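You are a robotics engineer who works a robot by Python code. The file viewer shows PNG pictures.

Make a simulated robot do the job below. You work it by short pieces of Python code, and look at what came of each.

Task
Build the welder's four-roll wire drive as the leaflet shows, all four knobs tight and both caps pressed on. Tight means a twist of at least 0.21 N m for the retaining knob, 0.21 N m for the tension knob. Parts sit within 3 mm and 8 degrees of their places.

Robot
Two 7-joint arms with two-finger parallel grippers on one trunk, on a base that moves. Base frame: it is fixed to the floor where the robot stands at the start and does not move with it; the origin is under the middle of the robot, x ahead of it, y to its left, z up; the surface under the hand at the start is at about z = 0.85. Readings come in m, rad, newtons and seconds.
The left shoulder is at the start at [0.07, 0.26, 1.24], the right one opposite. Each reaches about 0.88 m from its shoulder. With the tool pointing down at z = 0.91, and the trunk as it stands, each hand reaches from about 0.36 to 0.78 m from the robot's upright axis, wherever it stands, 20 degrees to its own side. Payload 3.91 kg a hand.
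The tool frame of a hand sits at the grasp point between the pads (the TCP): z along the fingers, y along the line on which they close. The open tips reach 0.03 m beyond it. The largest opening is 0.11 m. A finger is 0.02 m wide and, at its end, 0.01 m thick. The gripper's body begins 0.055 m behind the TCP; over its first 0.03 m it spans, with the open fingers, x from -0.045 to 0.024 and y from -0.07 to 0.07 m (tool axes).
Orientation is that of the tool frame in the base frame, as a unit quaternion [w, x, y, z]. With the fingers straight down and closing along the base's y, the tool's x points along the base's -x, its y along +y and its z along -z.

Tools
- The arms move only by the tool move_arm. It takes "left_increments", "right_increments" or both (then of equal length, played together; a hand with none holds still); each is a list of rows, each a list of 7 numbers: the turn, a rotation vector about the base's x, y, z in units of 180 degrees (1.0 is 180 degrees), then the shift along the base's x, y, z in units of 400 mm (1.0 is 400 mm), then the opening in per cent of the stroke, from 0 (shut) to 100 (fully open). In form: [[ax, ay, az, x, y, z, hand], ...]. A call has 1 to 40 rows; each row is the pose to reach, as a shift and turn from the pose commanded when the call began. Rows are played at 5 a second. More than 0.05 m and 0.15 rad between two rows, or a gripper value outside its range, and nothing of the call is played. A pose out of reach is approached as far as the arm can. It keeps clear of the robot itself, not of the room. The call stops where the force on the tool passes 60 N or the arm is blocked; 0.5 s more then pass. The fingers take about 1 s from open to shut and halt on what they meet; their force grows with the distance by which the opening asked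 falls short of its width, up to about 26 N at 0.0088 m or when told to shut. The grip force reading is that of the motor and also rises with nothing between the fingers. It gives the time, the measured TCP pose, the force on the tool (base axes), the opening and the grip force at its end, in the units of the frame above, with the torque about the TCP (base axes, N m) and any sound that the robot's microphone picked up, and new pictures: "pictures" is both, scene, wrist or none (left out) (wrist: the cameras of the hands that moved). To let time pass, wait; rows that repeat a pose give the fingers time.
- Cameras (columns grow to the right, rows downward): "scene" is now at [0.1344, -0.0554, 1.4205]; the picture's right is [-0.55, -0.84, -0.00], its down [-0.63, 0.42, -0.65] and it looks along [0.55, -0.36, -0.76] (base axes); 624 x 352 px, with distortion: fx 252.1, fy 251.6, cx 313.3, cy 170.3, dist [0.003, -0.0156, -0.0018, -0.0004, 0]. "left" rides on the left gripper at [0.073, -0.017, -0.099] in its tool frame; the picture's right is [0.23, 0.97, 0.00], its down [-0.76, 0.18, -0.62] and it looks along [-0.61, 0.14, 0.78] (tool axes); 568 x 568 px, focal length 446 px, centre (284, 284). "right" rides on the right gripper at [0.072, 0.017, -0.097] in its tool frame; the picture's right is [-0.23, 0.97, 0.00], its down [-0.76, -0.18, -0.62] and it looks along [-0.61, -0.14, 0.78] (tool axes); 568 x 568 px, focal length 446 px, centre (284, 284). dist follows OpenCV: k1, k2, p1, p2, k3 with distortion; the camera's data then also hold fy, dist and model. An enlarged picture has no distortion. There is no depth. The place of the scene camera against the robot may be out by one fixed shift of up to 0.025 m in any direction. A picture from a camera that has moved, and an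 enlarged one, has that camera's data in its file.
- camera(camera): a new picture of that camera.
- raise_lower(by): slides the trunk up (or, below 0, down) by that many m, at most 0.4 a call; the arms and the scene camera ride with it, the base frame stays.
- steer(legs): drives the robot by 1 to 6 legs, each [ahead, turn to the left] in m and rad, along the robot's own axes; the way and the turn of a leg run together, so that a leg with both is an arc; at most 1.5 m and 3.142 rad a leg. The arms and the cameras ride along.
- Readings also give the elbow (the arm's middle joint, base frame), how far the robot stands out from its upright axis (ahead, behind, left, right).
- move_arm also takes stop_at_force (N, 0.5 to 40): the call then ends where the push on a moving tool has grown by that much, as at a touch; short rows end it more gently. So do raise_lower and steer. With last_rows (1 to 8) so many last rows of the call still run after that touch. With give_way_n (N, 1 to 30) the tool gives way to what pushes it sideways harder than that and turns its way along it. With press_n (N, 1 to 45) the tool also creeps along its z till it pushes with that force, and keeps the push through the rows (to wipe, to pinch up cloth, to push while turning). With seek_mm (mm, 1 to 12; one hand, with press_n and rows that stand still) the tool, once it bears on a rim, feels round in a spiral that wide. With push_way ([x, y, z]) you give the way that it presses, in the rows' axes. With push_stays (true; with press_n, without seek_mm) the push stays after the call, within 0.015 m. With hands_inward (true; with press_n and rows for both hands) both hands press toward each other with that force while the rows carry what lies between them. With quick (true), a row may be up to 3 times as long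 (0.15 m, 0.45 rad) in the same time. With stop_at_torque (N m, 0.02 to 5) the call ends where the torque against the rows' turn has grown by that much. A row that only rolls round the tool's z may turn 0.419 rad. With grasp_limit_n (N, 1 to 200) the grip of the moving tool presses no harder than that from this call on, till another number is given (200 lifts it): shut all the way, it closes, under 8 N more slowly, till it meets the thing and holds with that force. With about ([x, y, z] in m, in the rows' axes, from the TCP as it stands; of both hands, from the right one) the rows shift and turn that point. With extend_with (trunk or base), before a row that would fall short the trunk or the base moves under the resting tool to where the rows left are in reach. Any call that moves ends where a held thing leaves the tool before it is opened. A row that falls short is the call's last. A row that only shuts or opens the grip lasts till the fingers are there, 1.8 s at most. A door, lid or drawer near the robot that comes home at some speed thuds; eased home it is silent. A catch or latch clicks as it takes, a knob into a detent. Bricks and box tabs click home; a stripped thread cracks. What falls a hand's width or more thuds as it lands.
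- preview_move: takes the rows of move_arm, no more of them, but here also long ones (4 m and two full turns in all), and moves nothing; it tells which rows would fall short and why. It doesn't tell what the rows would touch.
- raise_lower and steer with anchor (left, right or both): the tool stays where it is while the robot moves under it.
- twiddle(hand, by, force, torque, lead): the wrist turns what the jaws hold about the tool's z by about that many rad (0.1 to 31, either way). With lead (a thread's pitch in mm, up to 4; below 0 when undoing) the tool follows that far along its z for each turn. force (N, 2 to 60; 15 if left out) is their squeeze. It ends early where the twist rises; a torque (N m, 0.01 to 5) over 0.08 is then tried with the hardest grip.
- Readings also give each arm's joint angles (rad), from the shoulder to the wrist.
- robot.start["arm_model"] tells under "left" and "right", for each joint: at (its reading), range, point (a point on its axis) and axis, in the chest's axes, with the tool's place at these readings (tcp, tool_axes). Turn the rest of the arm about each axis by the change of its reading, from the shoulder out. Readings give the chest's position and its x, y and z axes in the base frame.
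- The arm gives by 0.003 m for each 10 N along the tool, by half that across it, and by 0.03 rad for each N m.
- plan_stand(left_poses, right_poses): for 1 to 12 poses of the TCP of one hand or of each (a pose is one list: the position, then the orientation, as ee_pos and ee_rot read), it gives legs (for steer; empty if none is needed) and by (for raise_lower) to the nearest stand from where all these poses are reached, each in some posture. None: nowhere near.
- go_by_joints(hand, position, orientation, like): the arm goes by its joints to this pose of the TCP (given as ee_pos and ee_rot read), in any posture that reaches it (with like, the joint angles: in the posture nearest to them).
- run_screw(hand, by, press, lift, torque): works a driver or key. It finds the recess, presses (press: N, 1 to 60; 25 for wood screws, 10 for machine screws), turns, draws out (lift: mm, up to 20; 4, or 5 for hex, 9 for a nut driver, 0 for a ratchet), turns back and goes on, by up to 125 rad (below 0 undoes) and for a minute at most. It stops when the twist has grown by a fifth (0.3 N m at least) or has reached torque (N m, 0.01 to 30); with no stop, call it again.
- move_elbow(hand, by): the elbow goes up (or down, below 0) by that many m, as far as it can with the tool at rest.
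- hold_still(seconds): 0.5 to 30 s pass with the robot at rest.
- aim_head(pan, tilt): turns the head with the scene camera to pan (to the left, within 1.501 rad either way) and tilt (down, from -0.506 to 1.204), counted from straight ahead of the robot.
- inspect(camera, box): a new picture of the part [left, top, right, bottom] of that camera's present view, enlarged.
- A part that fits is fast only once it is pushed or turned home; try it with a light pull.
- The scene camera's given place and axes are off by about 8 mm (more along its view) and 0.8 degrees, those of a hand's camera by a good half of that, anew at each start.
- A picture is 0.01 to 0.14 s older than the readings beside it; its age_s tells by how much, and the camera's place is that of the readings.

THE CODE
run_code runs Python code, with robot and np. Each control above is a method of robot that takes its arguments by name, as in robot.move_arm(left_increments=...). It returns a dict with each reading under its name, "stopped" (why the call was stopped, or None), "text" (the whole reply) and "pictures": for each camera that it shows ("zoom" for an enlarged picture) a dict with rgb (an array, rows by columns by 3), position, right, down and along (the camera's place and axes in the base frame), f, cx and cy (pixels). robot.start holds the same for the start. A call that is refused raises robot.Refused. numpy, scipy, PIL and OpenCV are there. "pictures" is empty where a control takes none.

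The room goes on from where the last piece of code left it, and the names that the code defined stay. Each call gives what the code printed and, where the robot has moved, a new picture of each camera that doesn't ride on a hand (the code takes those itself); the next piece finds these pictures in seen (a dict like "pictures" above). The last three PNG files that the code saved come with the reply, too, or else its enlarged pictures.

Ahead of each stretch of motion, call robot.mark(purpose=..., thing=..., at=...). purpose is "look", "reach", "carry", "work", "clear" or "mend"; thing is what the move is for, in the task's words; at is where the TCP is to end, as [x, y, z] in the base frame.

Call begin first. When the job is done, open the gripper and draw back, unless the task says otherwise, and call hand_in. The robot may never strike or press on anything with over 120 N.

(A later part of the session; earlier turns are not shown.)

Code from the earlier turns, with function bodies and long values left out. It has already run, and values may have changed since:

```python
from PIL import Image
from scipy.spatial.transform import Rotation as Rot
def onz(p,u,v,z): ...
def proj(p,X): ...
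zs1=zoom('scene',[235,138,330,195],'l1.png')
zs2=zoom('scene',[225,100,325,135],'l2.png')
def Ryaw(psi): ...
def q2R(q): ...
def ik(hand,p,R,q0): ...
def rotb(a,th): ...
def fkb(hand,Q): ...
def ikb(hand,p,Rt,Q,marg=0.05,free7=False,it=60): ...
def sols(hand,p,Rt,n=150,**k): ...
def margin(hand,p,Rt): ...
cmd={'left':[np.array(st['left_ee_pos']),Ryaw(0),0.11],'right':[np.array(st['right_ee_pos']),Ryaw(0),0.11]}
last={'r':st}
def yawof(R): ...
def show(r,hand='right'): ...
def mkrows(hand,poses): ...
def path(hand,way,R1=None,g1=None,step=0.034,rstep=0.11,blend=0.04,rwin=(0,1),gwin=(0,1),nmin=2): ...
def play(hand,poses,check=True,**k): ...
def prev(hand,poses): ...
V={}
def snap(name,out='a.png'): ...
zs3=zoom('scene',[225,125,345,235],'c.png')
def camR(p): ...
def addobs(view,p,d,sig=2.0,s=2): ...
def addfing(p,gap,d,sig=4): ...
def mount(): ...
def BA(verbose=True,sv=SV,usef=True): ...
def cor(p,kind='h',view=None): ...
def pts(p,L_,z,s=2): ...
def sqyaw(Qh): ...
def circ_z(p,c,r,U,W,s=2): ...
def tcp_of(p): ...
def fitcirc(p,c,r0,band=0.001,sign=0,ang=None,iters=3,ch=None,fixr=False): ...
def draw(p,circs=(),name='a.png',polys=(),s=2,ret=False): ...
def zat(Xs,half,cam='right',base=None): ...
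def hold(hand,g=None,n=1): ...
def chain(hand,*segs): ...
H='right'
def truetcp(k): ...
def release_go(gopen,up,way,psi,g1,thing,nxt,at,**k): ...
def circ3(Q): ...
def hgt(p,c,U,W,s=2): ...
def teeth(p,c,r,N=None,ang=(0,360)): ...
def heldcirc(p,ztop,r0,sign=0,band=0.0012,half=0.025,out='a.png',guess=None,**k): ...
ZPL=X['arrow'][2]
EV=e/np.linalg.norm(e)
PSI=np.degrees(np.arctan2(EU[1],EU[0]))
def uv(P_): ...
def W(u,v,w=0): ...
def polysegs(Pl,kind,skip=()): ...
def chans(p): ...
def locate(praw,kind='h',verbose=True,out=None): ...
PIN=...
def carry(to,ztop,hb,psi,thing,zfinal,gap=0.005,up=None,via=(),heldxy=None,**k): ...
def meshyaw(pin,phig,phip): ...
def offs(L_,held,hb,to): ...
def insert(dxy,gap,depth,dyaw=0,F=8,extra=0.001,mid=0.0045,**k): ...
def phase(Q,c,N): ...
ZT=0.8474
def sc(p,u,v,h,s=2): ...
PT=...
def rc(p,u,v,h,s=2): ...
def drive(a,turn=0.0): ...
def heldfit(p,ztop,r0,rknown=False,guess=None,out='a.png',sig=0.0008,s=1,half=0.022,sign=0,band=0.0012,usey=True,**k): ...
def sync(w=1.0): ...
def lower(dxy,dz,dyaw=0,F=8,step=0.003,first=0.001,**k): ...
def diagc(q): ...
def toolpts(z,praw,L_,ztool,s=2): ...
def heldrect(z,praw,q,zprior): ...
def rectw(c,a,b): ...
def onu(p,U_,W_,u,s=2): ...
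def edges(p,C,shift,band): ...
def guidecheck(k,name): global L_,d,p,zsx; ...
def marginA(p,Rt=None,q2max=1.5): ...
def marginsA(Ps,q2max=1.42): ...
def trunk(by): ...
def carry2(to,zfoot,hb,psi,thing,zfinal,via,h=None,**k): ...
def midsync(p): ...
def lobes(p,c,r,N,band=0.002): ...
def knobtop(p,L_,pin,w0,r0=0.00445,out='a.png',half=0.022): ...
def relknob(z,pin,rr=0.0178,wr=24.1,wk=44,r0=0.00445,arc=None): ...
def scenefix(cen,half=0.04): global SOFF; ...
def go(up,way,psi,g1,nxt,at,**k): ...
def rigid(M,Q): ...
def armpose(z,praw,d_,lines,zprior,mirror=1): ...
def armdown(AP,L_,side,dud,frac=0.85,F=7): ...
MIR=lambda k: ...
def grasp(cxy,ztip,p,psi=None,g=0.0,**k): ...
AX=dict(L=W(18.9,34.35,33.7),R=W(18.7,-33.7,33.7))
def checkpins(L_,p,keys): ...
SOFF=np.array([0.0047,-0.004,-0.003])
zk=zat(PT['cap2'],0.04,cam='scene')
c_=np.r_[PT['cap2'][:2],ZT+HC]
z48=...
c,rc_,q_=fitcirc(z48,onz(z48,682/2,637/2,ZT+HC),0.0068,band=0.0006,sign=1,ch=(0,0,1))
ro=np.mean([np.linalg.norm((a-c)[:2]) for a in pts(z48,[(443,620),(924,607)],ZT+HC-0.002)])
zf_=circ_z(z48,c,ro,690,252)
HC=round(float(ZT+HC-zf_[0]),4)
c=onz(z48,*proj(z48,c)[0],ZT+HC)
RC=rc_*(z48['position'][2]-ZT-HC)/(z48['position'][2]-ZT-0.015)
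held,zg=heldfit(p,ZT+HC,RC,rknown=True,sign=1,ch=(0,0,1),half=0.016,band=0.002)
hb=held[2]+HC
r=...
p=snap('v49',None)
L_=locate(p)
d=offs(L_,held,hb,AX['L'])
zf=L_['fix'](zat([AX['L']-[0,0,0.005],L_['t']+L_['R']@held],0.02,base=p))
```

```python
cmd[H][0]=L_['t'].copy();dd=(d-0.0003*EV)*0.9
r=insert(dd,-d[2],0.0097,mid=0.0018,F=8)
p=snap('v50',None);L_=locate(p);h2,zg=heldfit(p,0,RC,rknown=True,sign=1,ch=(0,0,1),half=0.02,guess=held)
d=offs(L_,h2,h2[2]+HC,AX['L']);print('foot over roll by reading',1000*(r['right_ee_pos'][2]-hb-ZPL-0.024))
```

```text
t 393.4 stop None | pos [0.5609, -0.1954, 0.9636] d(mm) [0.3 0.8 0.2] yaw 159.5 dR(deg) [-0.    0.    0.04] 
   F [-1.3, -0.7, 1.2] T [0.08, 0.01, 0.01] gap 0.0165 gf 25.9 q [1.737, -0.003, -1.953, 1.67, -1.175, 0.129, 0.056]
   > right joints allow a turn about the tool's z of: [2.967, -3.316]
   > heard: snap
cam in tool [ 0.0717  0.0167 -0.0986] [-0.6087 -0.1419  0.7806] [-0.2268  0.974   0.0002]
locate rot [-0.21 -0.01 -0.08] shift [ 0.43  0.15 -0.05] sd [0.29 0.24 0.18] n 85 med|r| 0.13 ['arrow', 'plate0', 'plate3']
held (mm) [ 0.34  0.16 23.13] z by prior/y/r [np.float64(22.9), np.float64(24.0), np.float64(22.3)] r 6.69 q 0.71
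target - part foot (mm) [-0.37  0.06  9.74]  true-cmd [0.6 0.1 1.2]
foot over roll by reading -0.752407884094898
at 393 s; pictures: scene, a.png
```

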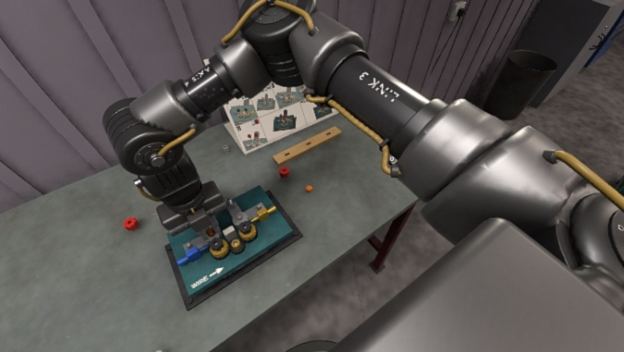

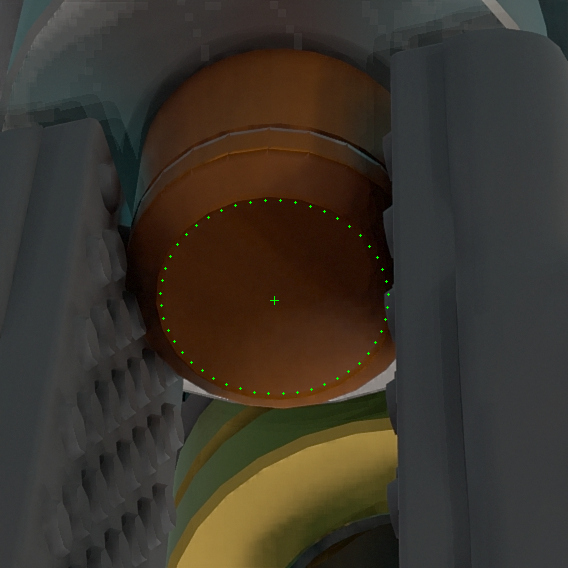

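```python
robot.mark(purpose='work',thing='cap',at=list(map(float,L_['t'])))
cmd[H][0]=L_['t'].copy();c0,Rc,g=cmd[H]
r=play(H,[(c0-[0,0,0.002],Rc,g),(c0-[0,0,0.004],Rc,g),(c0-[0,0,0.004],Rc,g)])
c_=np.r_[PT['cap1'][:2],ZT+HC]
robot.mark(purpose='clear',thing='cap',at=[c0[0],c0[1],1.01])
r=play(H,[(c0,Rc,g),(c0,Rc,0.027)])
cmd[H][0]=np.array(r['right_ee_pos'])
r=go(1.012,[[0.50,-0.40,1.0],[*c_[:2],0.97],[*c_[:2],0.925]],150,0.034,'second cap',[*c_[:2],0.885])
p=snap('v51',None);z51=zat(c_,0.022,base=p)
c,rc_,q_=fitcirc(z51,c_,0.009,band=0.004,sign=1,ch=(1,0,-1));c,rc_,q_=fitcirc(z51,c,RC,band=0.0015,sign=1,ch=(0,0,1));print(c,rc_,q_);draw(z51,[(c,rc_)],'a.png',s=1)
zsx=scenefix(W(15,0,25),0.055);draw(zsx,[(W(18.7,34.1,24),0.009),(W(18.7,34.1,24+14.4),0.0067)],'b.png')
```

```text
t 394.4 stop None | pos [0.5605, -0.1954, 0.964] d(mm) [-0.7  0.7  3.5] yaw 159.5 dR(deg) [ 0.09 -0.13  0.04] 
   F [-1.3, -0.3, 12.1] T [0.03, 0.02, 0.01] gap 0.0165 gf 26.4 q [1.735, -0.003, -1.953, 1.67, -1.173, 0.127, 0.054]
   > right joints allow a turn about the tool's z of: [2.967, -3.316]
t 395.2 stop None | pos [0.5593, -0.196, 0.9624] d(mm) [-1.9  0.1 -2.1] yaw 159.5 dR(deg) [ 0.09 -0.13  0.04] 
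   F [0.5, -0.2, 0.4] T [-0.04, -0.04, 0.01] gap 0.0264 gf 0.0 q [1.735, -0.003, -1.953, 1.672, -1.173, 0.124, 0.058]
   > right joints allow a turn about the tool's z of: [2.967, -3.316]
14 rows; preview: every row is in reach
t 398.4 stop None | pos [0.4825, -0.4659, 0.9249] d(mm) [ 1.5 -1.7 -0.1] yaw 149.9 dR(deg) [ 0.36  0.02 -0.13] 
   F [-0.2, -0.9, -0.2] T [0.0, 0.02, 0.03] gap 0.0333 gf 0.0 q [1.733, 0.632, -2.126, 1.799, -1.093, 0.031, -0.307]
   > right joints allow a turn about the tool's z of: [3.316, -2.793]
cam in tool [ 0.0724  0.0155 -0.0984] [-0.607  -0.1414  0.7821] [-0.2278  0.9737 -0.0006]
[ 0.4792 -0.4648  0.8618] 0.00668704728668686 1.0
scene edges 323 offset [ 3.8 -3.7 -2.9]
at 398 s; pictures: scene, a.png, b.png
```

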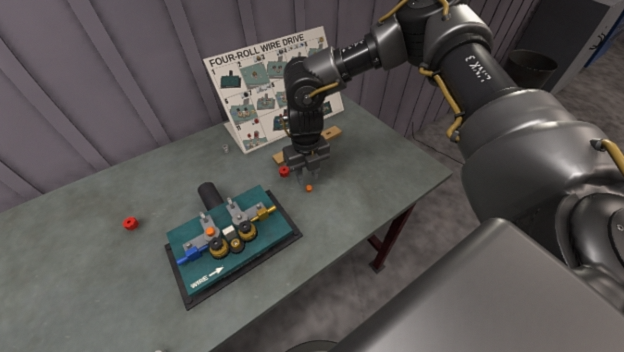

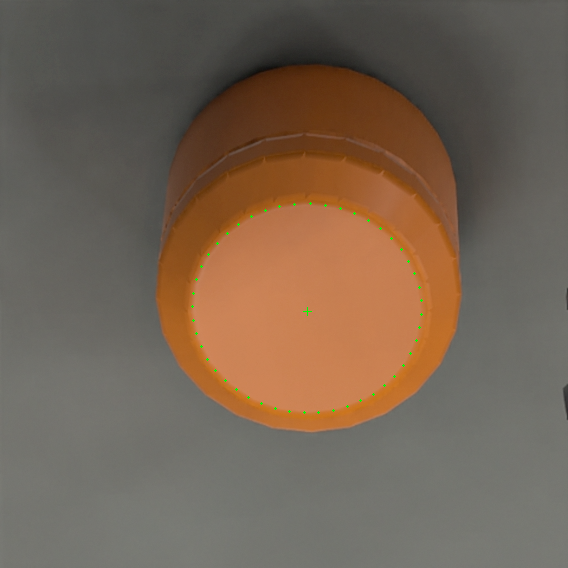

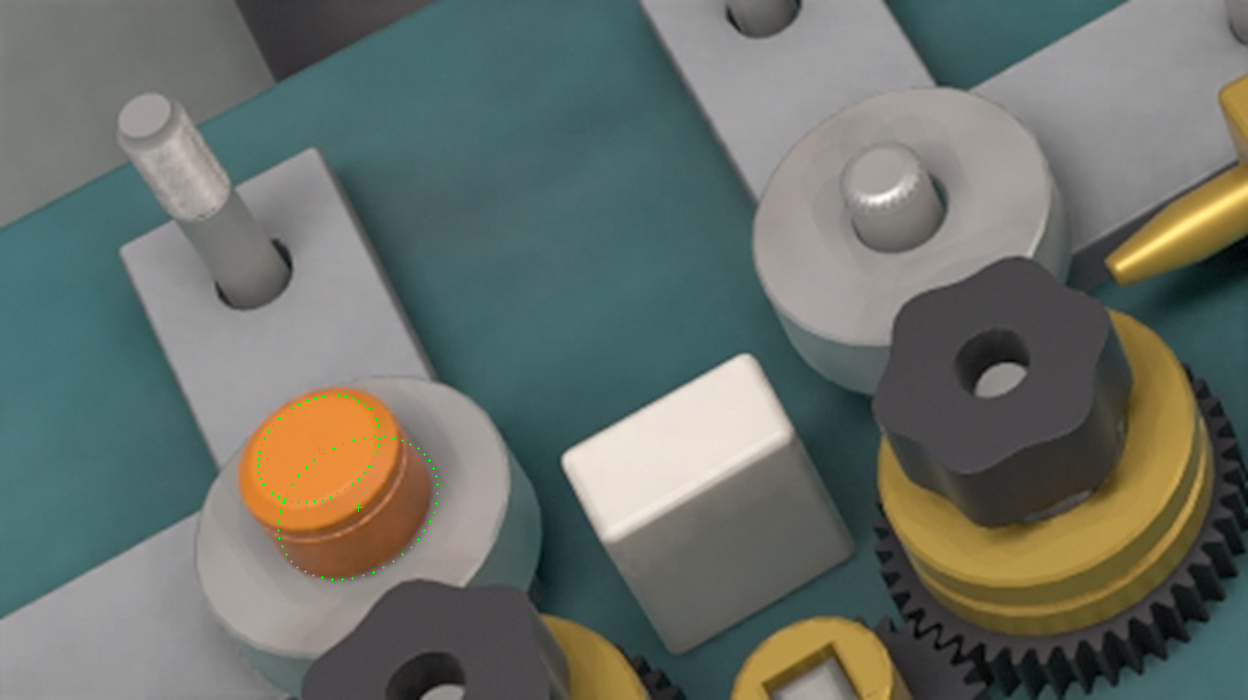

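```python
import inspect as _insp
sync(0.5)
r=grasp(c,ZT+0.0045,V['v51']['p'],psi=150)
p=snap('v52',None)
held,zg=heldfit(p,ZT+HC,RC,rknown=True,sign=1,ch=(0,0,1),half=0.016,band=0.002)
midsync(p); hb=held[2]+HC; print(hb)
```

```text
3 rows; preview: every row is in reach
t 399.8 stop None | pos [0.477, -0.4635, 0.8851] d(mm) [-0.4  0.5  0.7] yaw 149.9 dR(deg) [-0.03 -0.11 -0.13] 
   F [-1.1, -0.1, 0.9] T [-0.01, 0.02, 0.02] gap 0.0166 gf 25.8 q [1.646, 0.623, -2.14, 1.765, -1.044, -0.04, -0.328]
   > right joints allow a turn about the tool's z of: [3.316, -2.793]
cam in tool [ 0.0722  0.016  -0.0969] [-0.6059 -0.1406  0.783 ] [-0.2257  0.9742  0.0001]
held (mm) [ 1.71  0.2  23.18] z by prior/y/r [np.float64(22.9), np.float64(24.3), np.float64(22.2)] r 6.7 q 0.83
0.03758278984428176
at 400 s; pictures: scene, a.png
```

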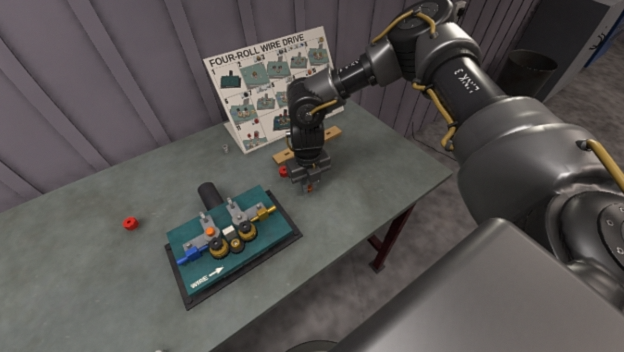

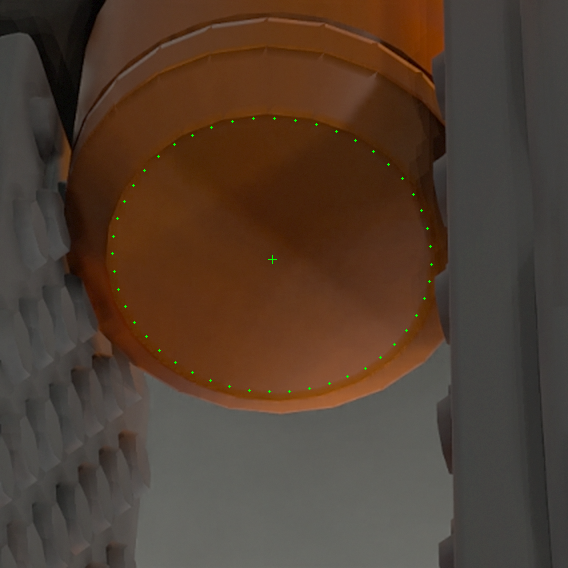

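```python
r=carry2(AX['R'],AX['R'][2]+0.006,hb,180+PSI,'second cap',ZPL+0.024,[0.95,[0.485,-0.40,1.005],1.014])
p=snap('v53',None);L_=locate(p)
d=offs(L_,held,hb,AX['R']);o=checkpins(L_,p,['R','tR','pR','tL'])
z=L_['fix'](zat(AX['R'],0.025,base=p));draw(z,[(AX['R'],0.0035)],'a.png',s=1)
```

```text
13 rows; preview: every row is in reach
t 402.8 stop None | pos [0.537, -0.2601, 0.981] d(mm) [ 1.6 -0.9  0.7] yaw 159.3 dR(deg) [-0.04 -0.23 -0.18] 
   F [0.1, 0.1, 0.6] T [0.03, 0.03, -0.02] gap 0.0165 gf 26.2 q [1.777, 0.176, -1.948, 1.827, -1.192, 0.108, 0.024]
   > right joints allow a turn about the tool's z of: [2.967, -3.142]
cam in tool [ 0.0711  0.015  -0.0976] [-0.607  -0.1399  0.7823] [-0.2258  0.9742 -0.001 ]
locate rot [ 0.03 -0.05 -0.04] shift [ 0.15 -0.42  0.74] sd [0.25 0.23 0.18] n 96 med|r| 0.08 ['plate0', 'plate1', 'plate3']
target - part foot (mm) [-1.94  0.2  -7.4 ]  true-cmd [ 1.8 -0.1  1.4]
R off uv [0.09 0.86] r 3.55 q 0.41
tR off uv [0.2 0.1] r 2.95 q 1.0
pR off uv [-0.17  0.02] r 3.13 q 0.99
tL off uv [ 0.17 -0.04] r 2.95 q 1.0
at 403 s; pictures: scene, a.png
```

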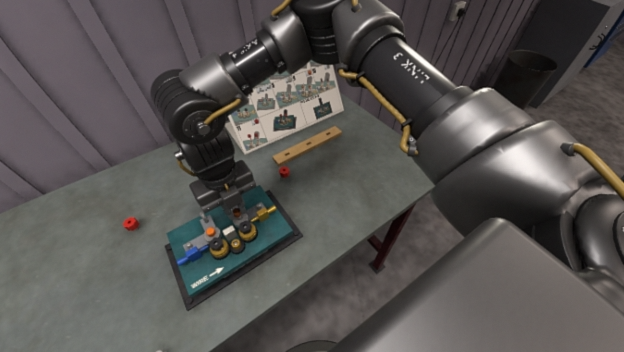

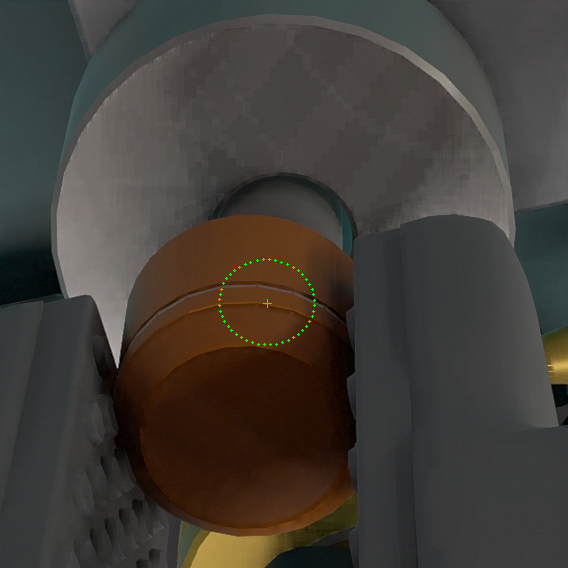

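```python
d2=d.copy();d2[:2]+=-0.0003*np.array(EV)[:2]
cmd[H][0]=L_['t'].copy()
robot.mark(purpose='work',thing='second cap',at=list(map(float,L_['t']+d2+[0,0,-0.0097])))
r=insert(d2*0.9,-d[2],0.0097,mid=0.0018,F=8)
print(r['text'][:600])
p=snap('v54',None);L_=locate(p);d=offs(L_,held,hb,AX['R'])
z=L_['fix'](zat(AX['R'],0.025,base=p));draw(z,[(AX['R'],0.0035)],'a.png',s=1)
```

```text
t 404.8 stop None | pos [0.533, -0.2599, 0.964] d(mm) [-2.3 -0.5  0.4] yaw 159.3 dR(deg) [-0.06 -0.34 -0.18] 
   F [1.1, -0.2, 3.6] T [-0.04, -0.02, 0.05] gap 0.0165 gf 25.6 q [1.742, 0.173, -1.962, 1.82, -1.18, 0.072, 0.021]
   > right joints allow a turn about the tool's z of: [2.967, -3.142]
   > heard: snap
clock: 404.8
left_ee_pos: [0.6416, 0.1963, 1.2353]
left_ee_rot: [-0.001, -0.401, 0.916, 0.0]
left_contact_force: [0.1, 0.5, 0.4]
left_wrist_torque: [0.02, -0.01, -0.01]
left_finger_gap: 0.11
left_finger_force: 0.1
left_joint angles: [2.665, 0.876, -2.253, 2.11, -1.459, 0.658, -2.452]
left_elbow: [0.5242, 0.4118, 1.4868]
right_ee_pos: [0.533, -0.2599, 0.964]
right_ee_rot: [0.0, 0.984, -0.18, 0.003]
right_contact_force: [1.1, -0.2, 3.6]
right_wrist_torque: [-0.04, -0.02, 0.05]
right_finger_gap: 0.0165
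right_finger_force: 25.6
right_joint angles: [1.742, 0.173, -1.962, 1.82, -1.18, 0.072, 0.021]

cam in tool [ 0.0727  0.0157 -0.097 ] [-0.6063 -0.1407  0.7827] [-0.2254  0.9743  0.0005]
locate rot [ 0.   -0.   -0.09] shift [0.37 0.82 1.7 ] sd [0.23 0.22 0.18] n 92 med|r| 0.05 ['plate0', 'plate1', 'plate3']
target - part foot (mm) [ 0.39 -0.07  9.28]  true-cmd [-0.6  0.3  1.4]
at 405 s; pictures: scene, a.png
```

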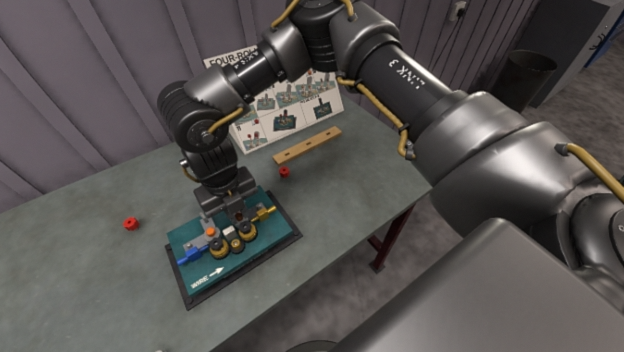

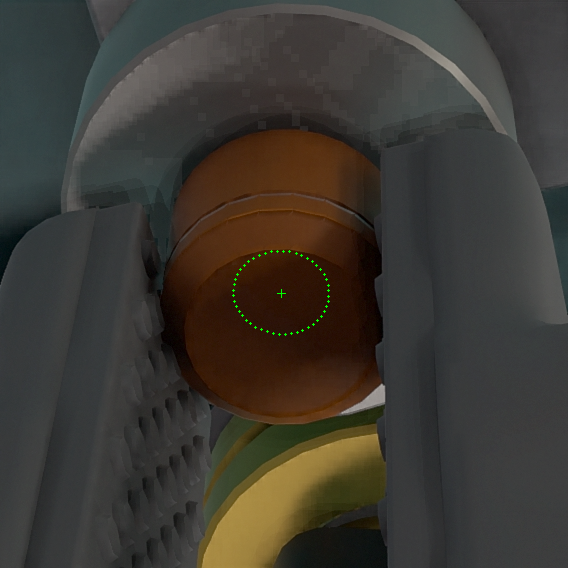

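```python
c0,Rc,g=cmd[H];c0=c0.copy()
robot.mark(purpose='work',thing='second cap',at=list(map(float,c0+[0,0,-0.003])))
r=play(H,[(c0+[0,0,-0.0015],Rc,g),(c0+[0,0,-0.003],Rc,g),(c0+[0,0,-0.003],Rc,g),(c0+[0,0,-0.003],Rc,g)])
robot.mark(purpose='clear',thing='second cap',at=list(map(float,c0)))
r=play(H,[(c0+[0,0,0.001],Rc,g),(c0+[0,0,0.001],Rc,0.027)])
p=snap('v55',None);L_=locate(p)
cc=AX['R'].copy();cc[2]=ZPL+0.0384
z=L_['fix'](zat(cc,0.02,base=p));c1,r1,q1=fitcirc(z,cc,RC,band=0.002,sign=1,ch=(0,0,1));print(uv(c1),uv(cc),r1,q1)
draw(z,[(c1,r1)],'a.png',s=1)
print(PT)
```

```text
t 405.7 stop None | pos [0.5329, -0.2598, 0.964] d(mm) [-2.4 -0.4  3.4] yaw 159.3 dR(deg) [-0.19 -0.43 -0.18] 
   F [1.7, -1.2, 9.9] T [-0.02, -0.04, 0.0] gap 0.0165 gf 25.8 q [1.749, 0.171, -1.97, 1.824, -1.171, 0.072, 0.026]
   > right joints allow a turn about the tool's z of: [2.967, -3.142]
t 406.6 stop None | pos [0.5329, -0.2594, 0.9637] d(mm) [-2.4  0.  -0.9] yaw 159.3 dR(deg) [-0.09  0.13 -0.18] 
   F [0.0, 0.8, -0.6] T [-0.02, 0.01, 0.02] gap 0.0265 gf 0.0 q [1.747, 0.168, -1.97, 1.813, -1.175, 0.087, 0.021]
   > right joints allow a turn about the tool's z of: [2.967, -3.142]
cam in tool [ 0.0727  0.0157 -0.0981] [-0.6092 -0.1427  0.78  ] [-0.2276  0.9737  0.0004]
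locate rot [-0.02 -0.02 -0.06] shift [0.57 0.46 0.15] sd [0.23 0.22 0.18] n 88 med|r| 0.08 ['plate0', 'plate1', 'plate3']
[ 17.49 -33.78  38.4 ] [ 18.7 -33.7  38.4] 0.007217582953792148 0.5222222222222223
{'gear2': array([ 0.8628, -0.2768,  0.8704]), 'spring2': array([ 0.8023, -0.4436,  0.8714]), 'red2': array([ 0.8036, -0.107 ,  0.8704]), 'armB_h1': array([ 0.7032, -0.0019,  0.8574]), 'armB_h2': array([0.6658, 0.0521, 0.8574]), 'armB_in': array([0.6996, 0.0278, 0.8574]), 'proll1': array([ 0.3602, -0.787 ,  0.8594]), 'proll2': array([ 0.5035, -0.813 ,  0.8594]), 'knob2': array([ 0.4389, -0.7956,  0.8674]), 'cap2': array([ 0.2613, -0.6558,  0.8614]), 'gold': array([ 0.5591, -0.6955,  0.8924]), 'white': array([ 0.5893, -0.6158,  0.8924]), 'blue': array([ 0.6192, -0.5355,  0.8924]), 'roll1': array([ 0.4656, -0.5778,  0.8632]), 'roll2': array([ 0.3132, -0.5479,  0.8632]), 'knob1': array([ 0.3982, -0.5076,  0.8687]), 'cap1': array([ 0.481 , -0.4642,  0.8622]), 'red1': array([ 0.5759, -0.4696,  0.8744]), 'spring1': array([0.4896, 0.0231, 0.8712]), 'armA_h1': array([ 0.3284, -0.6556,  0.8593]), 'armA_h2': array([ 0.3823, -0.6936,  0.8593]), 'armA_in': array([ 0.3578, -0.6595,  0.8593])}
at 407 s; pictures: scene, a.png
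```

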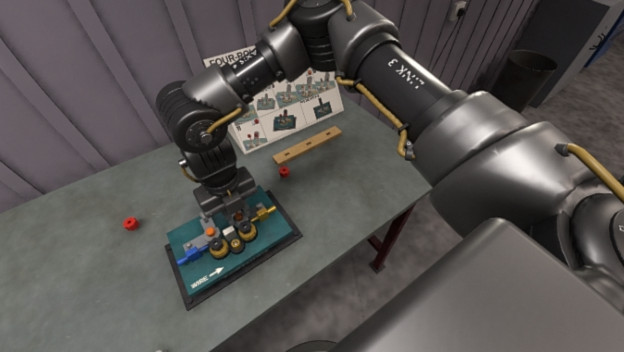

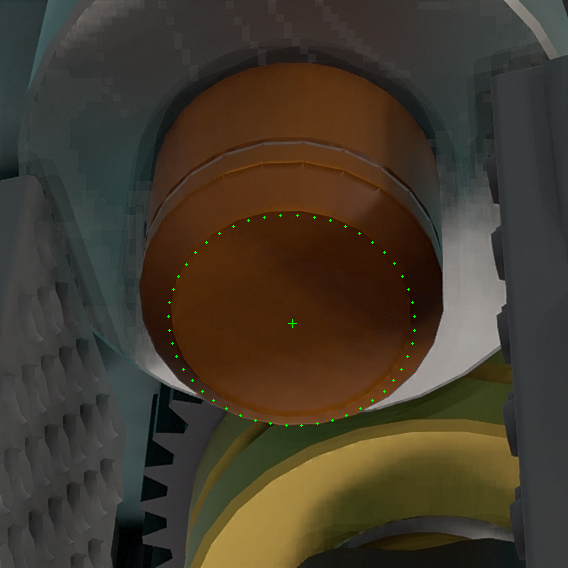

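```python
import types
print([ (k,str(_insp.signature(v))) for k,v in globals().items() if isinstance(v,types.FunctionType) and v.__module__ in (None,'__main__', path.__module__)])
print(last['r']['robot x, y, heading'], last['r']['chest position'])
print({k:uv(v).round(1) for k,v in PIN.items()})
print(list(V.keys()))
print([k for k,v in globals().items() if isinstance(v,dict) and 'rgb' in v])
```

```text
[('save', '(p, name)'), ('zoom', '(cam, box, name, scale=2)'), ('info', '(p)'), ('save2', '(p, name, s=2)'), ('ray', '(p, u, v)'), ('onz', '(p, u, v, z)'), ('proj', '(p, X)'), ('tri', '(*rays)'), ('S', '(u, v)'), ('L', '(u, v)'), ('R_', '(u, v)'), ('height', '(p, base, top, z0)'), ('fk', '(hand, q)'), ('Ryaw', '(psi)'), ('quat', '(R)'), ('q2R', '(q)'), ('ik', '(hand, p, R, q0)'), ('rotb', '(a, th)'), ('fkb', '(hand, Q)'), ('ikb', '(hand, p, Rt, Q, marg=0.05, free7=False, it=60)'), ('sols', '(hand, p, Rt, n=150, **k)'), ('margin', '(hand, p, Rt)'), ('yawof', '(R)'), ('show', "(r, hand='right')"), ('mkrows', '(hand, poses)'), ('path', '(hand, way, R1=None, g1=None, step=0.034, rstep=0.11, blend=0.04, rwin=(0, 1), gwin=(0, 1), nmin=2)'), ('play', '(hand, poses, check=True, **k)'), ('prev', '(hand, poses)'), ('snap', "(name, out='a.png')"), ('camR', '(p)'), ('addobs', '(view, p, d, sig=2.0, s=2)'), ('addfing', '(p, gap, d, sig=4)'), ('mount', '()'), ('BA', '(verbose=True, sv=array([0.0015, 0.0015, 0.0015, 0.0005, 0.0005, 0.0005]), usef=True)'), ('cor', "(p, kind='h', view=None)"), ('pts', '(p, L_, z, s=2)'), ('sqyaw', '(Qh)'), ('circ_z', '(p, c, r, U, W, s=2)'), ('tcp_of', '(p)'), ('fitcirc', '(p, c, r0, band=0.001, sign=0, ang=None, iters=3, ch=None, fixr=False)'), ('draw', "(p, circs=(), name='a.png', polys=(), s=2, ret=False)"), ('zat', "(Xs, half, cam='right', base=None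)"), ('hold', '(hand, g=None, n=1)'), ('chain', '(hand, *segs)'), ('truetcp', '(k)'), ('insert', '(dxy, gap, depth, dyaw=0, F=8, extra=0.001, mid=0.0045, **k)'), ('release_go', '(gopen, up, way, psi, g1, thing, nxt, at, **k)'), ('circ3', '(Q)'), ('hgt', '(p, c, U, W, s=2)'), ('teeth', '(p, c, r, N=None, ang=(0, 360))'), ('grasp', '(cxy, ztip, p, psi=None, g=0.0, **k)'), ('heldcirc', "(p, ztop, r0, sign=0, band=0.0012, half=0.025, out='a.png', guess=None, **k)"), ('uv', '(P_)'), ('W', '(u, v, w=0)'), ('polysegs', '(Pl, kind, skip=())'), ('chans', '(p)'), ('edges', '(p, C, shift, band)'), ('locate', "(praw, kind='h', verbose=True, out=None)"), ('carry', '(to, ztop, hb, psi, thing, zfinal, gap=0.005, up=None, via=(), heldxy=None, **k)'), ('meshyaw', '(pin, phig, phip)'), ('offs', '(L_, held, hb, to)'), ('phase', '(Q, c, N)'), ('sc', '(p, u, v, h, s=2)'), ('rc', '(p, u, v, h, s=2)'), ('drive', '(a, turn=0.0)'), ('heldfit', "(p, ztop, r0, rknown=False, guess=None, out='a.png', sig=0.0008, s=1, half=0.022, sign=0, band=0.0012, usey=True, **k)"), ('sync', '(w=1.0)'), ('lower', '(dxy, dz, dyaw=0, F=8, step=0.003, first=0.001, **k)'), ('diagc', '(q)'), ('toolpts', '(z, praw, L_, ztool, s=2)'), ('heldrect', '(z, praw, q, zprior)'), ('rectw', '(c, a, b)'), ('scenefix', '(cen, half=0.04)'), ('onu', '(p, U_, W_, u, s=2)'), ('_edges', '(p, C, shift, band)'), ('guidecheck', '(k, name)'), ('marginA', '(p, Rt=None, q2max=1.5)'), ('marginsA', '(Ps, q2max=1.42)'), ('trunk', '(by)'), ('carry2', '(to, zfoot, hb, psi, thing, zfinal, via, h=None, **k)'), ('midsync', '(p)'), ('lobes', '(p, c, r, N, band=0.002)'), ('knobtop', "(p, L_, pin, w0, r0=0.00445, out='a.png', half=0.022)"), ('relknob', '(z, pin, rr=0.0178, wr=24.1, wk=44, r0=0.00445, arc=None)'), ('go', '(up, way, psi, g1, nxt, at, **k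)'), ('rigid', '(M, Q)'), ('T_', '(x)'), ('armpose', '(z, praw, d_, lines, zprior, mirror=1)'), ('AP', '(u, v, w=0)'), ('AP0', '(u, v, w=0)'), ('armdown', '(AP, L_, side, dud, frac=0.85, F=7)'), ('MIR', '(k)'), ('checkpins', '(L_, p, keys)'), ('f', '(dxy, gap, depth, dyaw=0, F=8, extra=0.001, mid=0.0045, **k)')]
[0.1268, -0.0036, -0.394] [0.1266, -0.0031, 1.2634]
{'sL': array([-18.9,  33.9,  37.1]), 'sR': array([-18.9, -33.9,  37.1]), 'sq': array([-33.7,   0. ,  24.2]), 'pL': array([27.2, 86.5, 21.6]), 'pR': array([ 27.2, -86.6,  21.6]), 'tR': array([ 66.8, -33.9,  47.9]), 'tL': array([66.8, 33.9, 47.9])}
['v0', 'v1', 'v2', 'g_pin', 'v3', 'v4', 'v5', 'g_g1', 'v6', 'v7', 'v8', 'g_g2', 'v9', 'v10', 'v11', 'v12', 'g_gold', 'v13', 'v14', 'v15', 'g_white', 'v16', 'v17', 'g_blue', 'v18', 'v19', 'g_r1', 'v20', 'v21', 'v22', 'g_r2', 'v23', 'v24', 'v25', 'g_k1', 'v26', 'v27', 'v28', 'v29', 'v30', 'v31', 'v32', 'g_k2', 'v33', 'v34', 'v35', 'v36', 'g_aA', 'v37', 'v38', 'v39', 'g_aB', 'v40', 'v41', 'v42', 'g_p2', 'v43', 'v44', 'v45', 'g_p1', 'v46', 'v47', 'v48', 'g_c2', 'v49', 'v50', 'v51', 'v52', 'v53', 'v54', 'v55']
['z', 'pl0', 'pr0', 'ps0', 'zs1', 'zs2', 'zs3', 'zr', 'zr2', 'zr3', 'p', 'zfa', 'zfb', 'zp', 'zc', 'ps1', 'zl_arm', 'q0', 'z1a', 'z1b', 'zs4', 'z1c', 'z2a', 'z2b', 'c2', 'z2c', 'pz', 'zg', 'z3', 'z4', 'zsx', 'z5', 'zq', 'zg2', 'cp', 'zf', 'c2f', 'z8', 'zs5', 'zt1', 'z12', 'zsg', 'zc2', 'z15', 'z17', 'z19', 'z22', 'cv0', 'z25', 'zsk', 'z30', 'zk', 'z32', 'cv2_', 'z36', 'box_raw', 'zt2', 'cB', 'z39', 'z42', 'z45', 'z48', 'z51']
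at 407 s; pictures: none, as the robot has not moved
```

```python
Image.fromarray(np.asarray(zs1['rgb']).astype(np.uint8)).save('a.png')
Image.fromarray(np.asarray(zs2['rgb']).astype(np.uint8)).save('b.png')
Image.fromarray(np.asarray(zs3['rgb']).astype(np.uint8)).save('c.png')
```

```text
at 407 s; pictures: a.png, b.png, c.png
```

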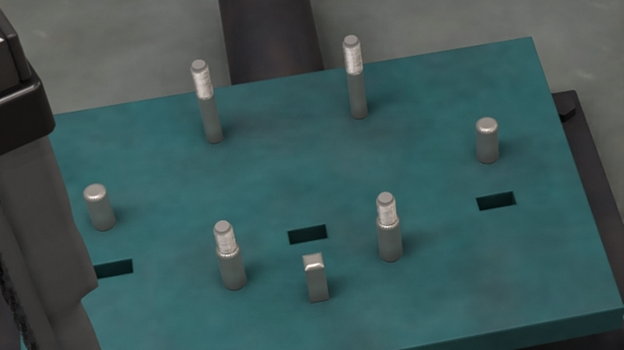

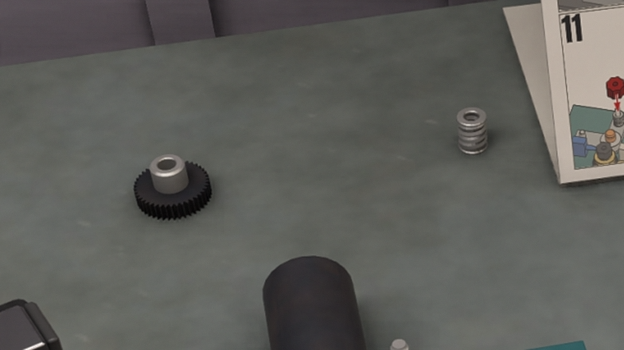

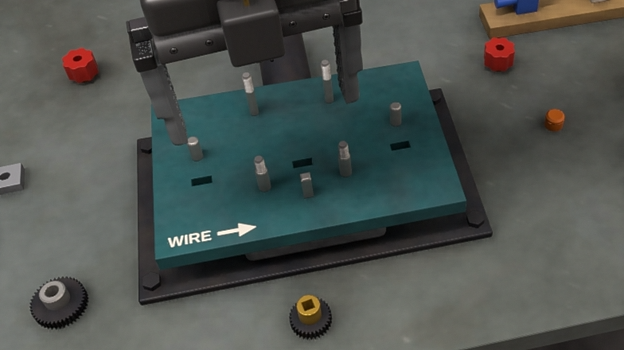

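```python
bx,by_,hc=last['r']['robot x, y, heading']
T={'s1':[0.4896,0.023,0.885],'s1h':[0.4896,0.023,1.0],'s2':[0.802,-0.4436,0.885],'s2h':[0.79,-0.43,0.97],'r1':[0.5759,-0.4696,0.885],'r1h':[0.5759,-0.46,1.0],'r2':[0.8036,-0.107,0.885],'r2h':[0.79,-0.11,1.0],
   'tL':np.r_[PIN['tL'][:2],0.955],'tLh':np.r_[PIN['tL'][:2],1.04],'tR':np.r_[PIN['tR'][:2],0.955],'tRh':np.r_[PIN['tR'][:2],1.04]}
print(list(T))
for a,hd in [(0,0),(0,2),(0,4),(0.015,2),(0.025,0),(0.025,2),(0.025,4),(0.035,2)]:
    hm=(hc+np.radians(hd))/2;b=np.array([bx+a*np.cos(hm),by_+a*np.sin(hm),0]);D=Rot.from_euler('z',hc-np.radians(hd)).as_matrix()
    Ps=[np.array([bx,by_,0])+D@(np.array(P)-b) for P in T.values()]
    print(a,hd,marginsA(Ps).round(2))
print(last['r']['text'])
```

```text
['s1', 's1h', 's2', 's2h', 'r1', 'r1h', 'r2', 'r2h', 'tL', 'tLh', 'tR', 'tRh']
0 0 [-1. -1. -1. -1. -1. -1. -1. -1. -1. -1. -1. -1.]
0 2 [-1. -1. -1. -1. -1. -1. -1. -1. -1. -1. -1. -1.]
0 4 [-1. -1. -1. -1. -1. -1. -1. -1. -1. -1. -1. -1.]
0.015 2 [-1. -1. -1. -1. -1. -1. -1. -1. -1. -1. -1. -1.]
0.025 0 [-1. -1. -1. -1. -1. -1. -1. -1. -1. -1. -1. -1.]
0.025 2 [-1. -1. -1. -1. -1. -1. -1. -1. -1. -1. -1. -1.]
0.025 4 [-1. -1. -1. -1. -1. -1. -1. -1. -1. -1. -1. -1.]
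0.035 2 [-1. -1. -1. -1. -1. -1. -1. -1. -1. -1. -1. -1.]
clock: 406.6
left_ee_pos: [0.6417, 0.1961, 1.2354]
left_ee_rot: [-0.001, -0.401, 0.916, 0.0]
left_contact_force: [0.3, -0.5, -0.4]
left_wrist_torque: [0.03, 0.02, -0.02]
left_finger_gap: 0.11
left_finger_force: 0.0
left_joint angles: [2.665, 0.876, -2.253, 2.108, -1.461, 0.66, -2.454]
left_elbow: [0.5242, 0.4118, 1.4868]
right_ee_pos: [0.5329, -0.2594, 0.9637]
right_ee_rot: [0.001, 0.984, -0.18, -0.001]
right_contact_force: [0.0, 0.8, -0.6]
right_wrist_torque: [-0.02, 0.01, 0.02]
right_finger_gap: 0.0265
right_finger_force: 0.0
right_joint angles: [1.747, 0.168, -1.97, 1.813, -1.175, 0.087, 0.021]
right_elbow: [0.421, -0.4462, 1.3162]
right joints allow a turn about the tool's z of: [2.967, -3.142]
trunk travel left (down, up): [-0.775, 0.165]
robot x, y, heading: [0.1268, -0.0036, -0.394]
stands out: [0.577, 0.284, 0.615, 0.361]
chest position: [0.1266, -0.0031, 1.2634]
chest axes: [[0.9219, -0.3875, 0.0001], [0.3875, 0.9219, -0.0001], [0.0, 0.0001, 1.0]]
head pan, tilt: [-0.579, 0.86]
at 407 s; pictures: none, as the robot has not moved
```

```python
print(robot.start['chest position'])
print(fkb('right',np.array([last['r']['right_joint angles']]))[0])
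```

```text
[-0.0003, -0.0001, 1.2408]
[[ 0.4759 -0.0799 -0.3   ]]
at 407 s; pictures: none, as the robot has not moved
```

```python
for a,hd in [(0,0),(0,2),(0,4),(0.015,2),(0.025,0),(0.025,2),(0.025,4),(0.035,2)]:
  for tz in (1.265,):
    hm=(hc+np.radians(hd))/2;b=np.array([bx+a*np.cos(hm),by_+a*np.sin(hm),tz]);D=Rot.from_euler('z',-np.radians(hd)).as_matrix()
    Ps=[D@(np.array(P)-b) for P in T.values()]
    print(a,hd,tz,marginsA(Ps).round(2))
```

```text
0 0 1.265 [0.25 0.26 0.04 0.25 0.4  0.24 0.07 0.26 0.34 0.27 0.34 0.26]
0 2 1.265 [0.26 0.29 0.17 0.26 0.4  0.21 0.24 0.26 0.34 0.26 0.35 0.26]
0 4 1.265 [0.29 0.32 0.3  0.27 0.39 0.19 0.36 0.27 0.34 0.26 0.35 0.26]
0.015 2 1.265 [0.25 0.27 0.35 0.3  0.39 0.21 0.35 0.27 0.34 0.27 0.34 0.26]
0.025 0 1.265 [0.22 0.24 0.37 0.31 0.39 0.23 0.3  0.27 0.34 0.28 0.34 0.27]
0.025 2 1.265 [0.25 0.26 0.38 0.31 0.39 0.21 0.38 0.27 0.35 0.28 0.33 0.26]
0.025 4 1.265 [0.25 0.26 0.39 0.31 0.38 0.18 0.4  0.27 0.35 0.27 0.29 0.22]
0.035 2 1.265 [0.23 0.25 0.39 0.33 0.39 0.2  0.39 0.27 0.35 0.28 0.29 0.22]
at 407 s; pictures: none, as the robot has not moved
```

```python
turn=np.radians(4.3)-hc
Dm=Rot.from_euler('z',-turn).as_matrix();b=np.array([bx,by_,0])
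s1=PT['spring1'].copy()
pre=b+Dm@(np.r_[s1[:2]+[0.01,-0.02],1.02]-b);print(pre,np.degrees(turn))
r=go(1.02,[pre],150,0.036,'first spring',[s1[0],s1[1],0.885],blend=0.025)
r=drive(0.0,turn);sync(0.7)
print(cmd[H][0],yawof(cmd[H][1]))
```

```text
[ 0.4624 -0.1661  1.02  ] 26.874537128154437
8 rows; preview: every row is in reach
t 408.6 stop None | pos [0.4636, -0.167, 1.0176] d(mm) [ 1.2 -0.9 -2.4] yaw 150.1 dR(deg) [-0.47  0.01  0.09] 
   F [-0.3, 0.7, 0.3] T [0.0, 0.0, 0.0] gap 0.0353 gf 0.1 q [1.874, 0.003, -1.854, 2.105, -1.183, 0.124, 0.637]
   > right joints allow a turn about the tool's z of: [2.269, -3.665]
t 410.6 stop None | pos [0.5013, 0.0055, 1.0171] d(mm) [ 0.4  1.3 -2.9] yaw 177.1 dR(deg) [-0.11  0.12  0.13] 
   F [0.3, -0.5, 0.3] T [0.01, -0.01, 0.01] gap 0.0353 gf 0.1 q [1.873, 0.005, -1.854, 2.105, -1.182, 0.122, 0.634]
chest [ 0.1268 -0.0011  1.2647] heading 27.004166629779064 [0.1273, -0.0042, 0.072]
[0.5012 0.0051 1.018 ] 177.0962592570741
at 411 s; pictures: scene
```

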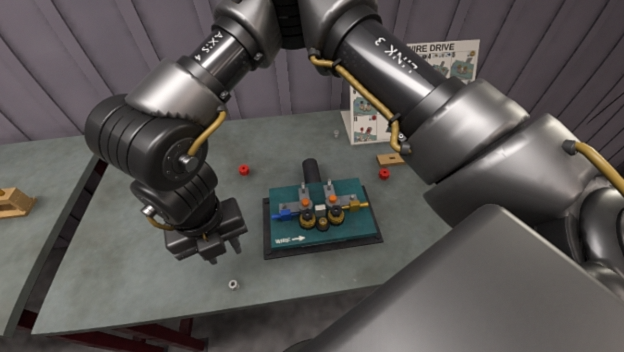

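```python
SOFF=np.array([-0.003,0.001,-0.003])
zsA=scenefix(W(20,0,20),0.13);draw(zsA,[],'a.png',s=2)
zsB=scenefix(PT['spring1'],0.03);draw(zsB,[(PT['spring1'],0.0085)],'b.png',s=1)
zsC=scenefix(PT['spring2'],0.06);draw(zsC,[(PT['spring2'],0.0085)],'c.png',s=1)
```

```text
scene edges 334 offset [-2.2  2.9 -2.9]
scene edges 334 offset [-2.2  2.8 -2.8]
few edges 7
scene edges 334 offset [-2.2  2.6 -2.7]
at 411 s; pictures: a.png, b.png, c.png
```

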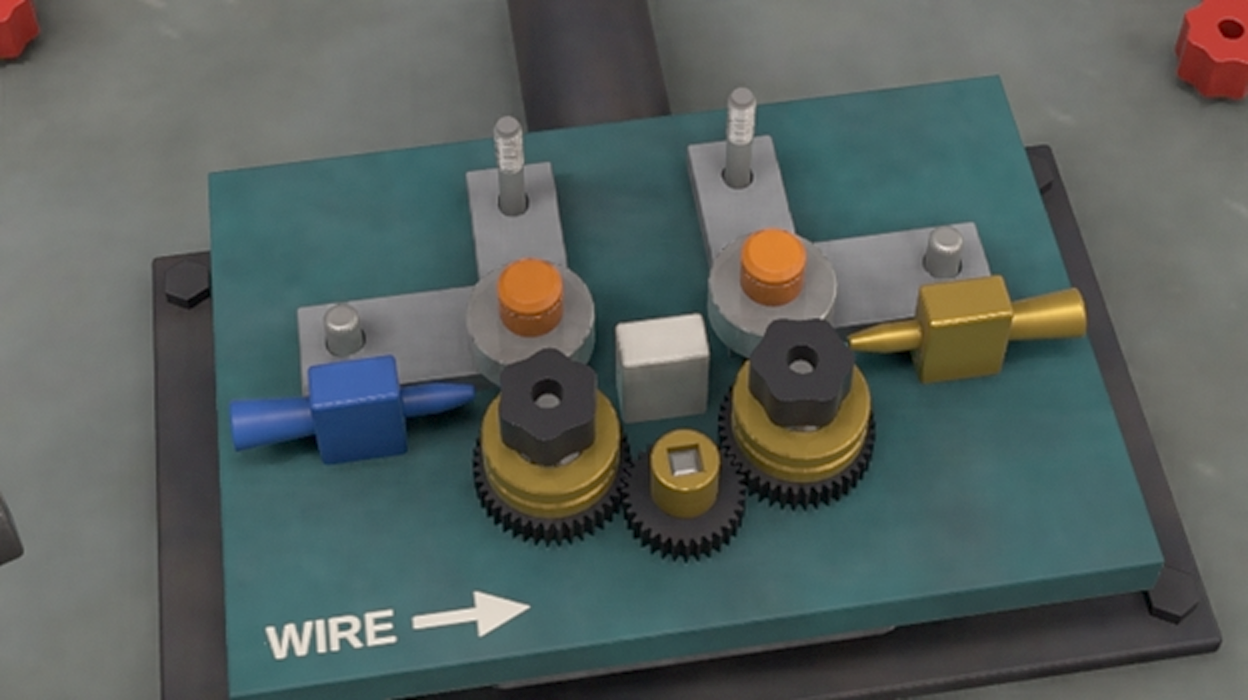

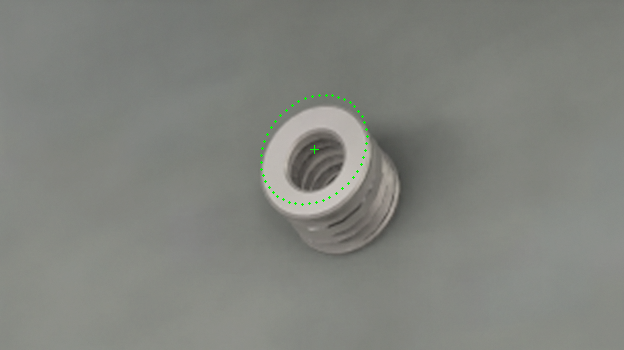

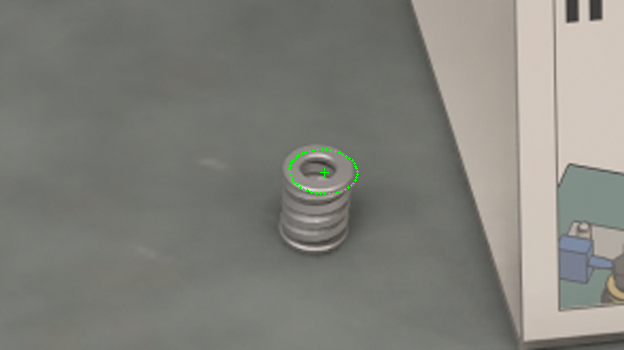

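```python
for zz,key in((zsB,'spring1'),(zsC,'spring2')):
    for hS in (0.020,0.022,0.024):
        g0=onz(zz,*( (316,160) if key=='spring1' else (317,168)),ZT+hS)
        c1,r1,q1=fitcirc(zz,g0,0.0046,band=0.001,sign=-1);c2_,r2,q2=fitcirc(zz,c1,0.0087,band=0.001,sign=1)
        o=zz['position'];a0=np.degrees(np.arctan2(*(o-c1)[[1,0]]))
        cb,rb,qb=fitcirc(zz,np.r_[c1[:2],ZT],r2,band=0.002,sign=1,ang=np.arange(a0-60,a0+60,2.),fixr=True)
        print(key,hS,c1,round(r1*1e3,2),round(q1,2),c2_,round(r2*1e3,2),round(q2,2),'base',cb,round(qb,2))
    draw(zz,[(c1,r1),(c2_,r2),(cb,rb,(255,0,0))],'a.png' if key=='spring1' else 'b.png',s=2)
```

```text
spring1 0.02 [0.4891 0.0239 0.8674] 4.69 0.58 [0.4894 0.0241 0.8674] 8.49 0.84 base [0.4889 0.0238 0.8474] 0.92
spring1 0.022 [0.4886 0.0238 0.8694] 4.96 0.76 [0.4886 0.0238 0.8694] 8.46 0.84 base [0.4888 0.0237 0.8474] 0.92
spring1 0.024 [0.4875 0.0234 0.8714] 4.65 0.57 [0.4878 0.0236 0.8714] 8.43 0.84 base [0.4888 0.0237 0.8474] 0.9
spring2 0.02 [ 0.8077 -0.4456  0.8674] 4.49 0.61 [ 0.8077 -0.4458  0.8674] 8.94 0.69 base [ 0.8079 -0.4459  0.8474] 0.87
spring2 0.022 [ 0.8058 -0.4443  0.8694] 4.48 0.61 [ 0.8058 -0.4444  0.8694] 8.91 0.68 base [ 0.8078 -0.4459  0.8474] 0.9
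spring2 0.024 [ 0.8039 -0.4429  0.8714] 4.46 0.62 [ 0.8039 -0.4431  0.8714] 8.88 0.69 base [ 0.8039 -0.4429  0.8474] 0.15
at 411 s; pictures: a.png, b.png
```

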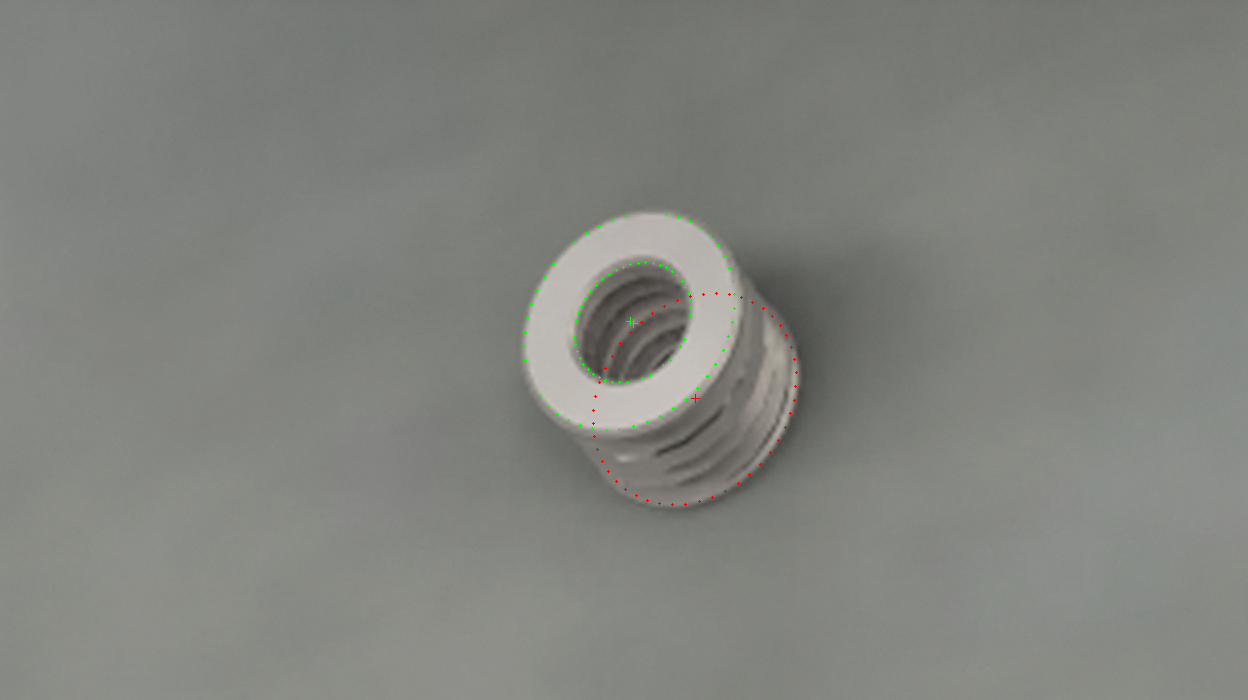

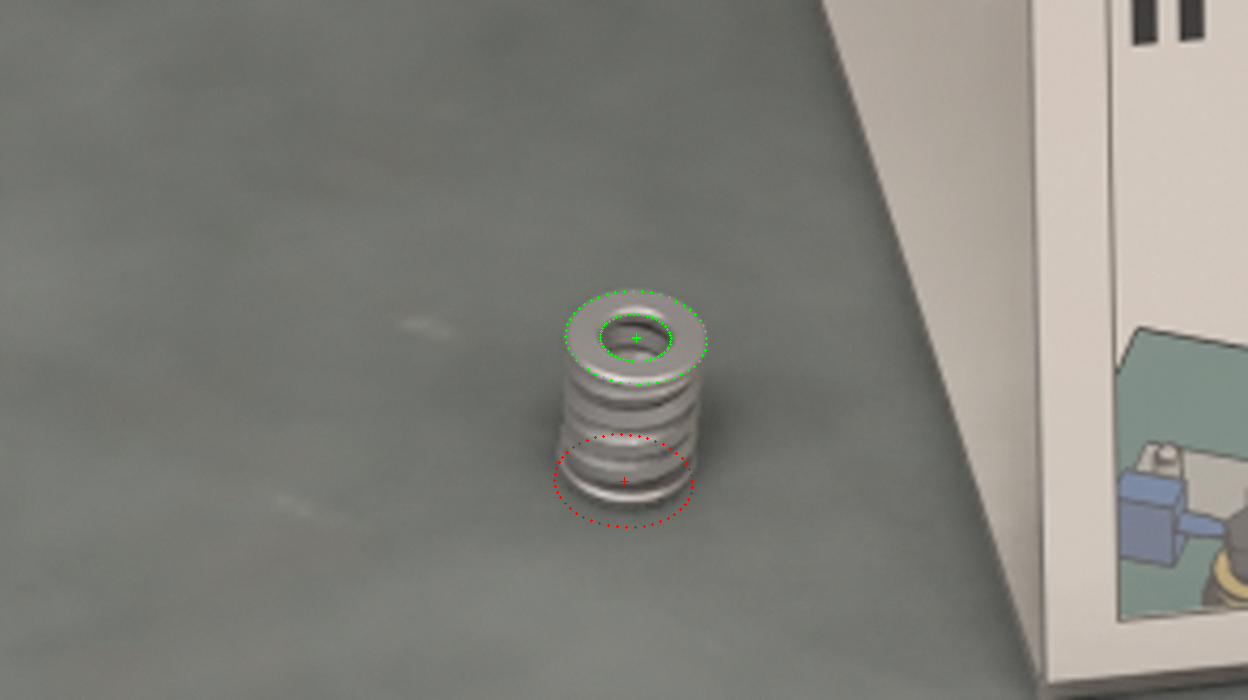

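```python
PT['spring1']=np.array([0.4887,0.0238,ZT+0.0217]);PT['spring2']=np.array([0.8063,-0.4447,ZT+0.0217]);HS=0.0217
s1=PT['spring1']
robot.mark(purpose='reach',thing='first spring',at=[float(s1[0]),float(s1[1]),0.885])
ps=path(H,[np.r_[s1[:2],0.96],np.r_[s1[:2],0.925]],R1=Ryaw(170),g1=0.036,blend=0.02);ps+=[ps[-1]]
prev(H,ps);r=play(H,ps)
p=snap('v56',None);z56=zat(s1,0.025,base=p)
c,r1,q1=fitcirc(z56,s1,0.0085,band=0.003,sign=1);print(c,r1,q1)
draw(z56,[(c,r1)],'a.png',s=2)
```

```text
7 rows; preview: every row is in reach
t 412.1 stop None | pos [0.4886, 0.0239, 0.924] d(mm) [-0.1  0.1 -1. ] yaw 169.9 dR(deg) [-0.22  0.13 -0.1 ] 
   F [-0.4, 0.4, 0.7] T [0.03, -0.02, -0.03] gap 0.0353 gf 0.0 q [1.662, -0.091, -1.976, 1.983, -1.159, -0.072, 0.717]
   > right joints allow a turn about the tool's z of: [2.269, -3.84]
cam in tool [ 0.0739  0.0151 -0.0962] [-0.6068 -0.1412  0.7822] [-0.2285  0.9736 -0.0016]
[0.4916 0.0233 0.8691] 0.007030771331632066 0.37777777777777777
at 412 s; pictures: scene, a.png
```

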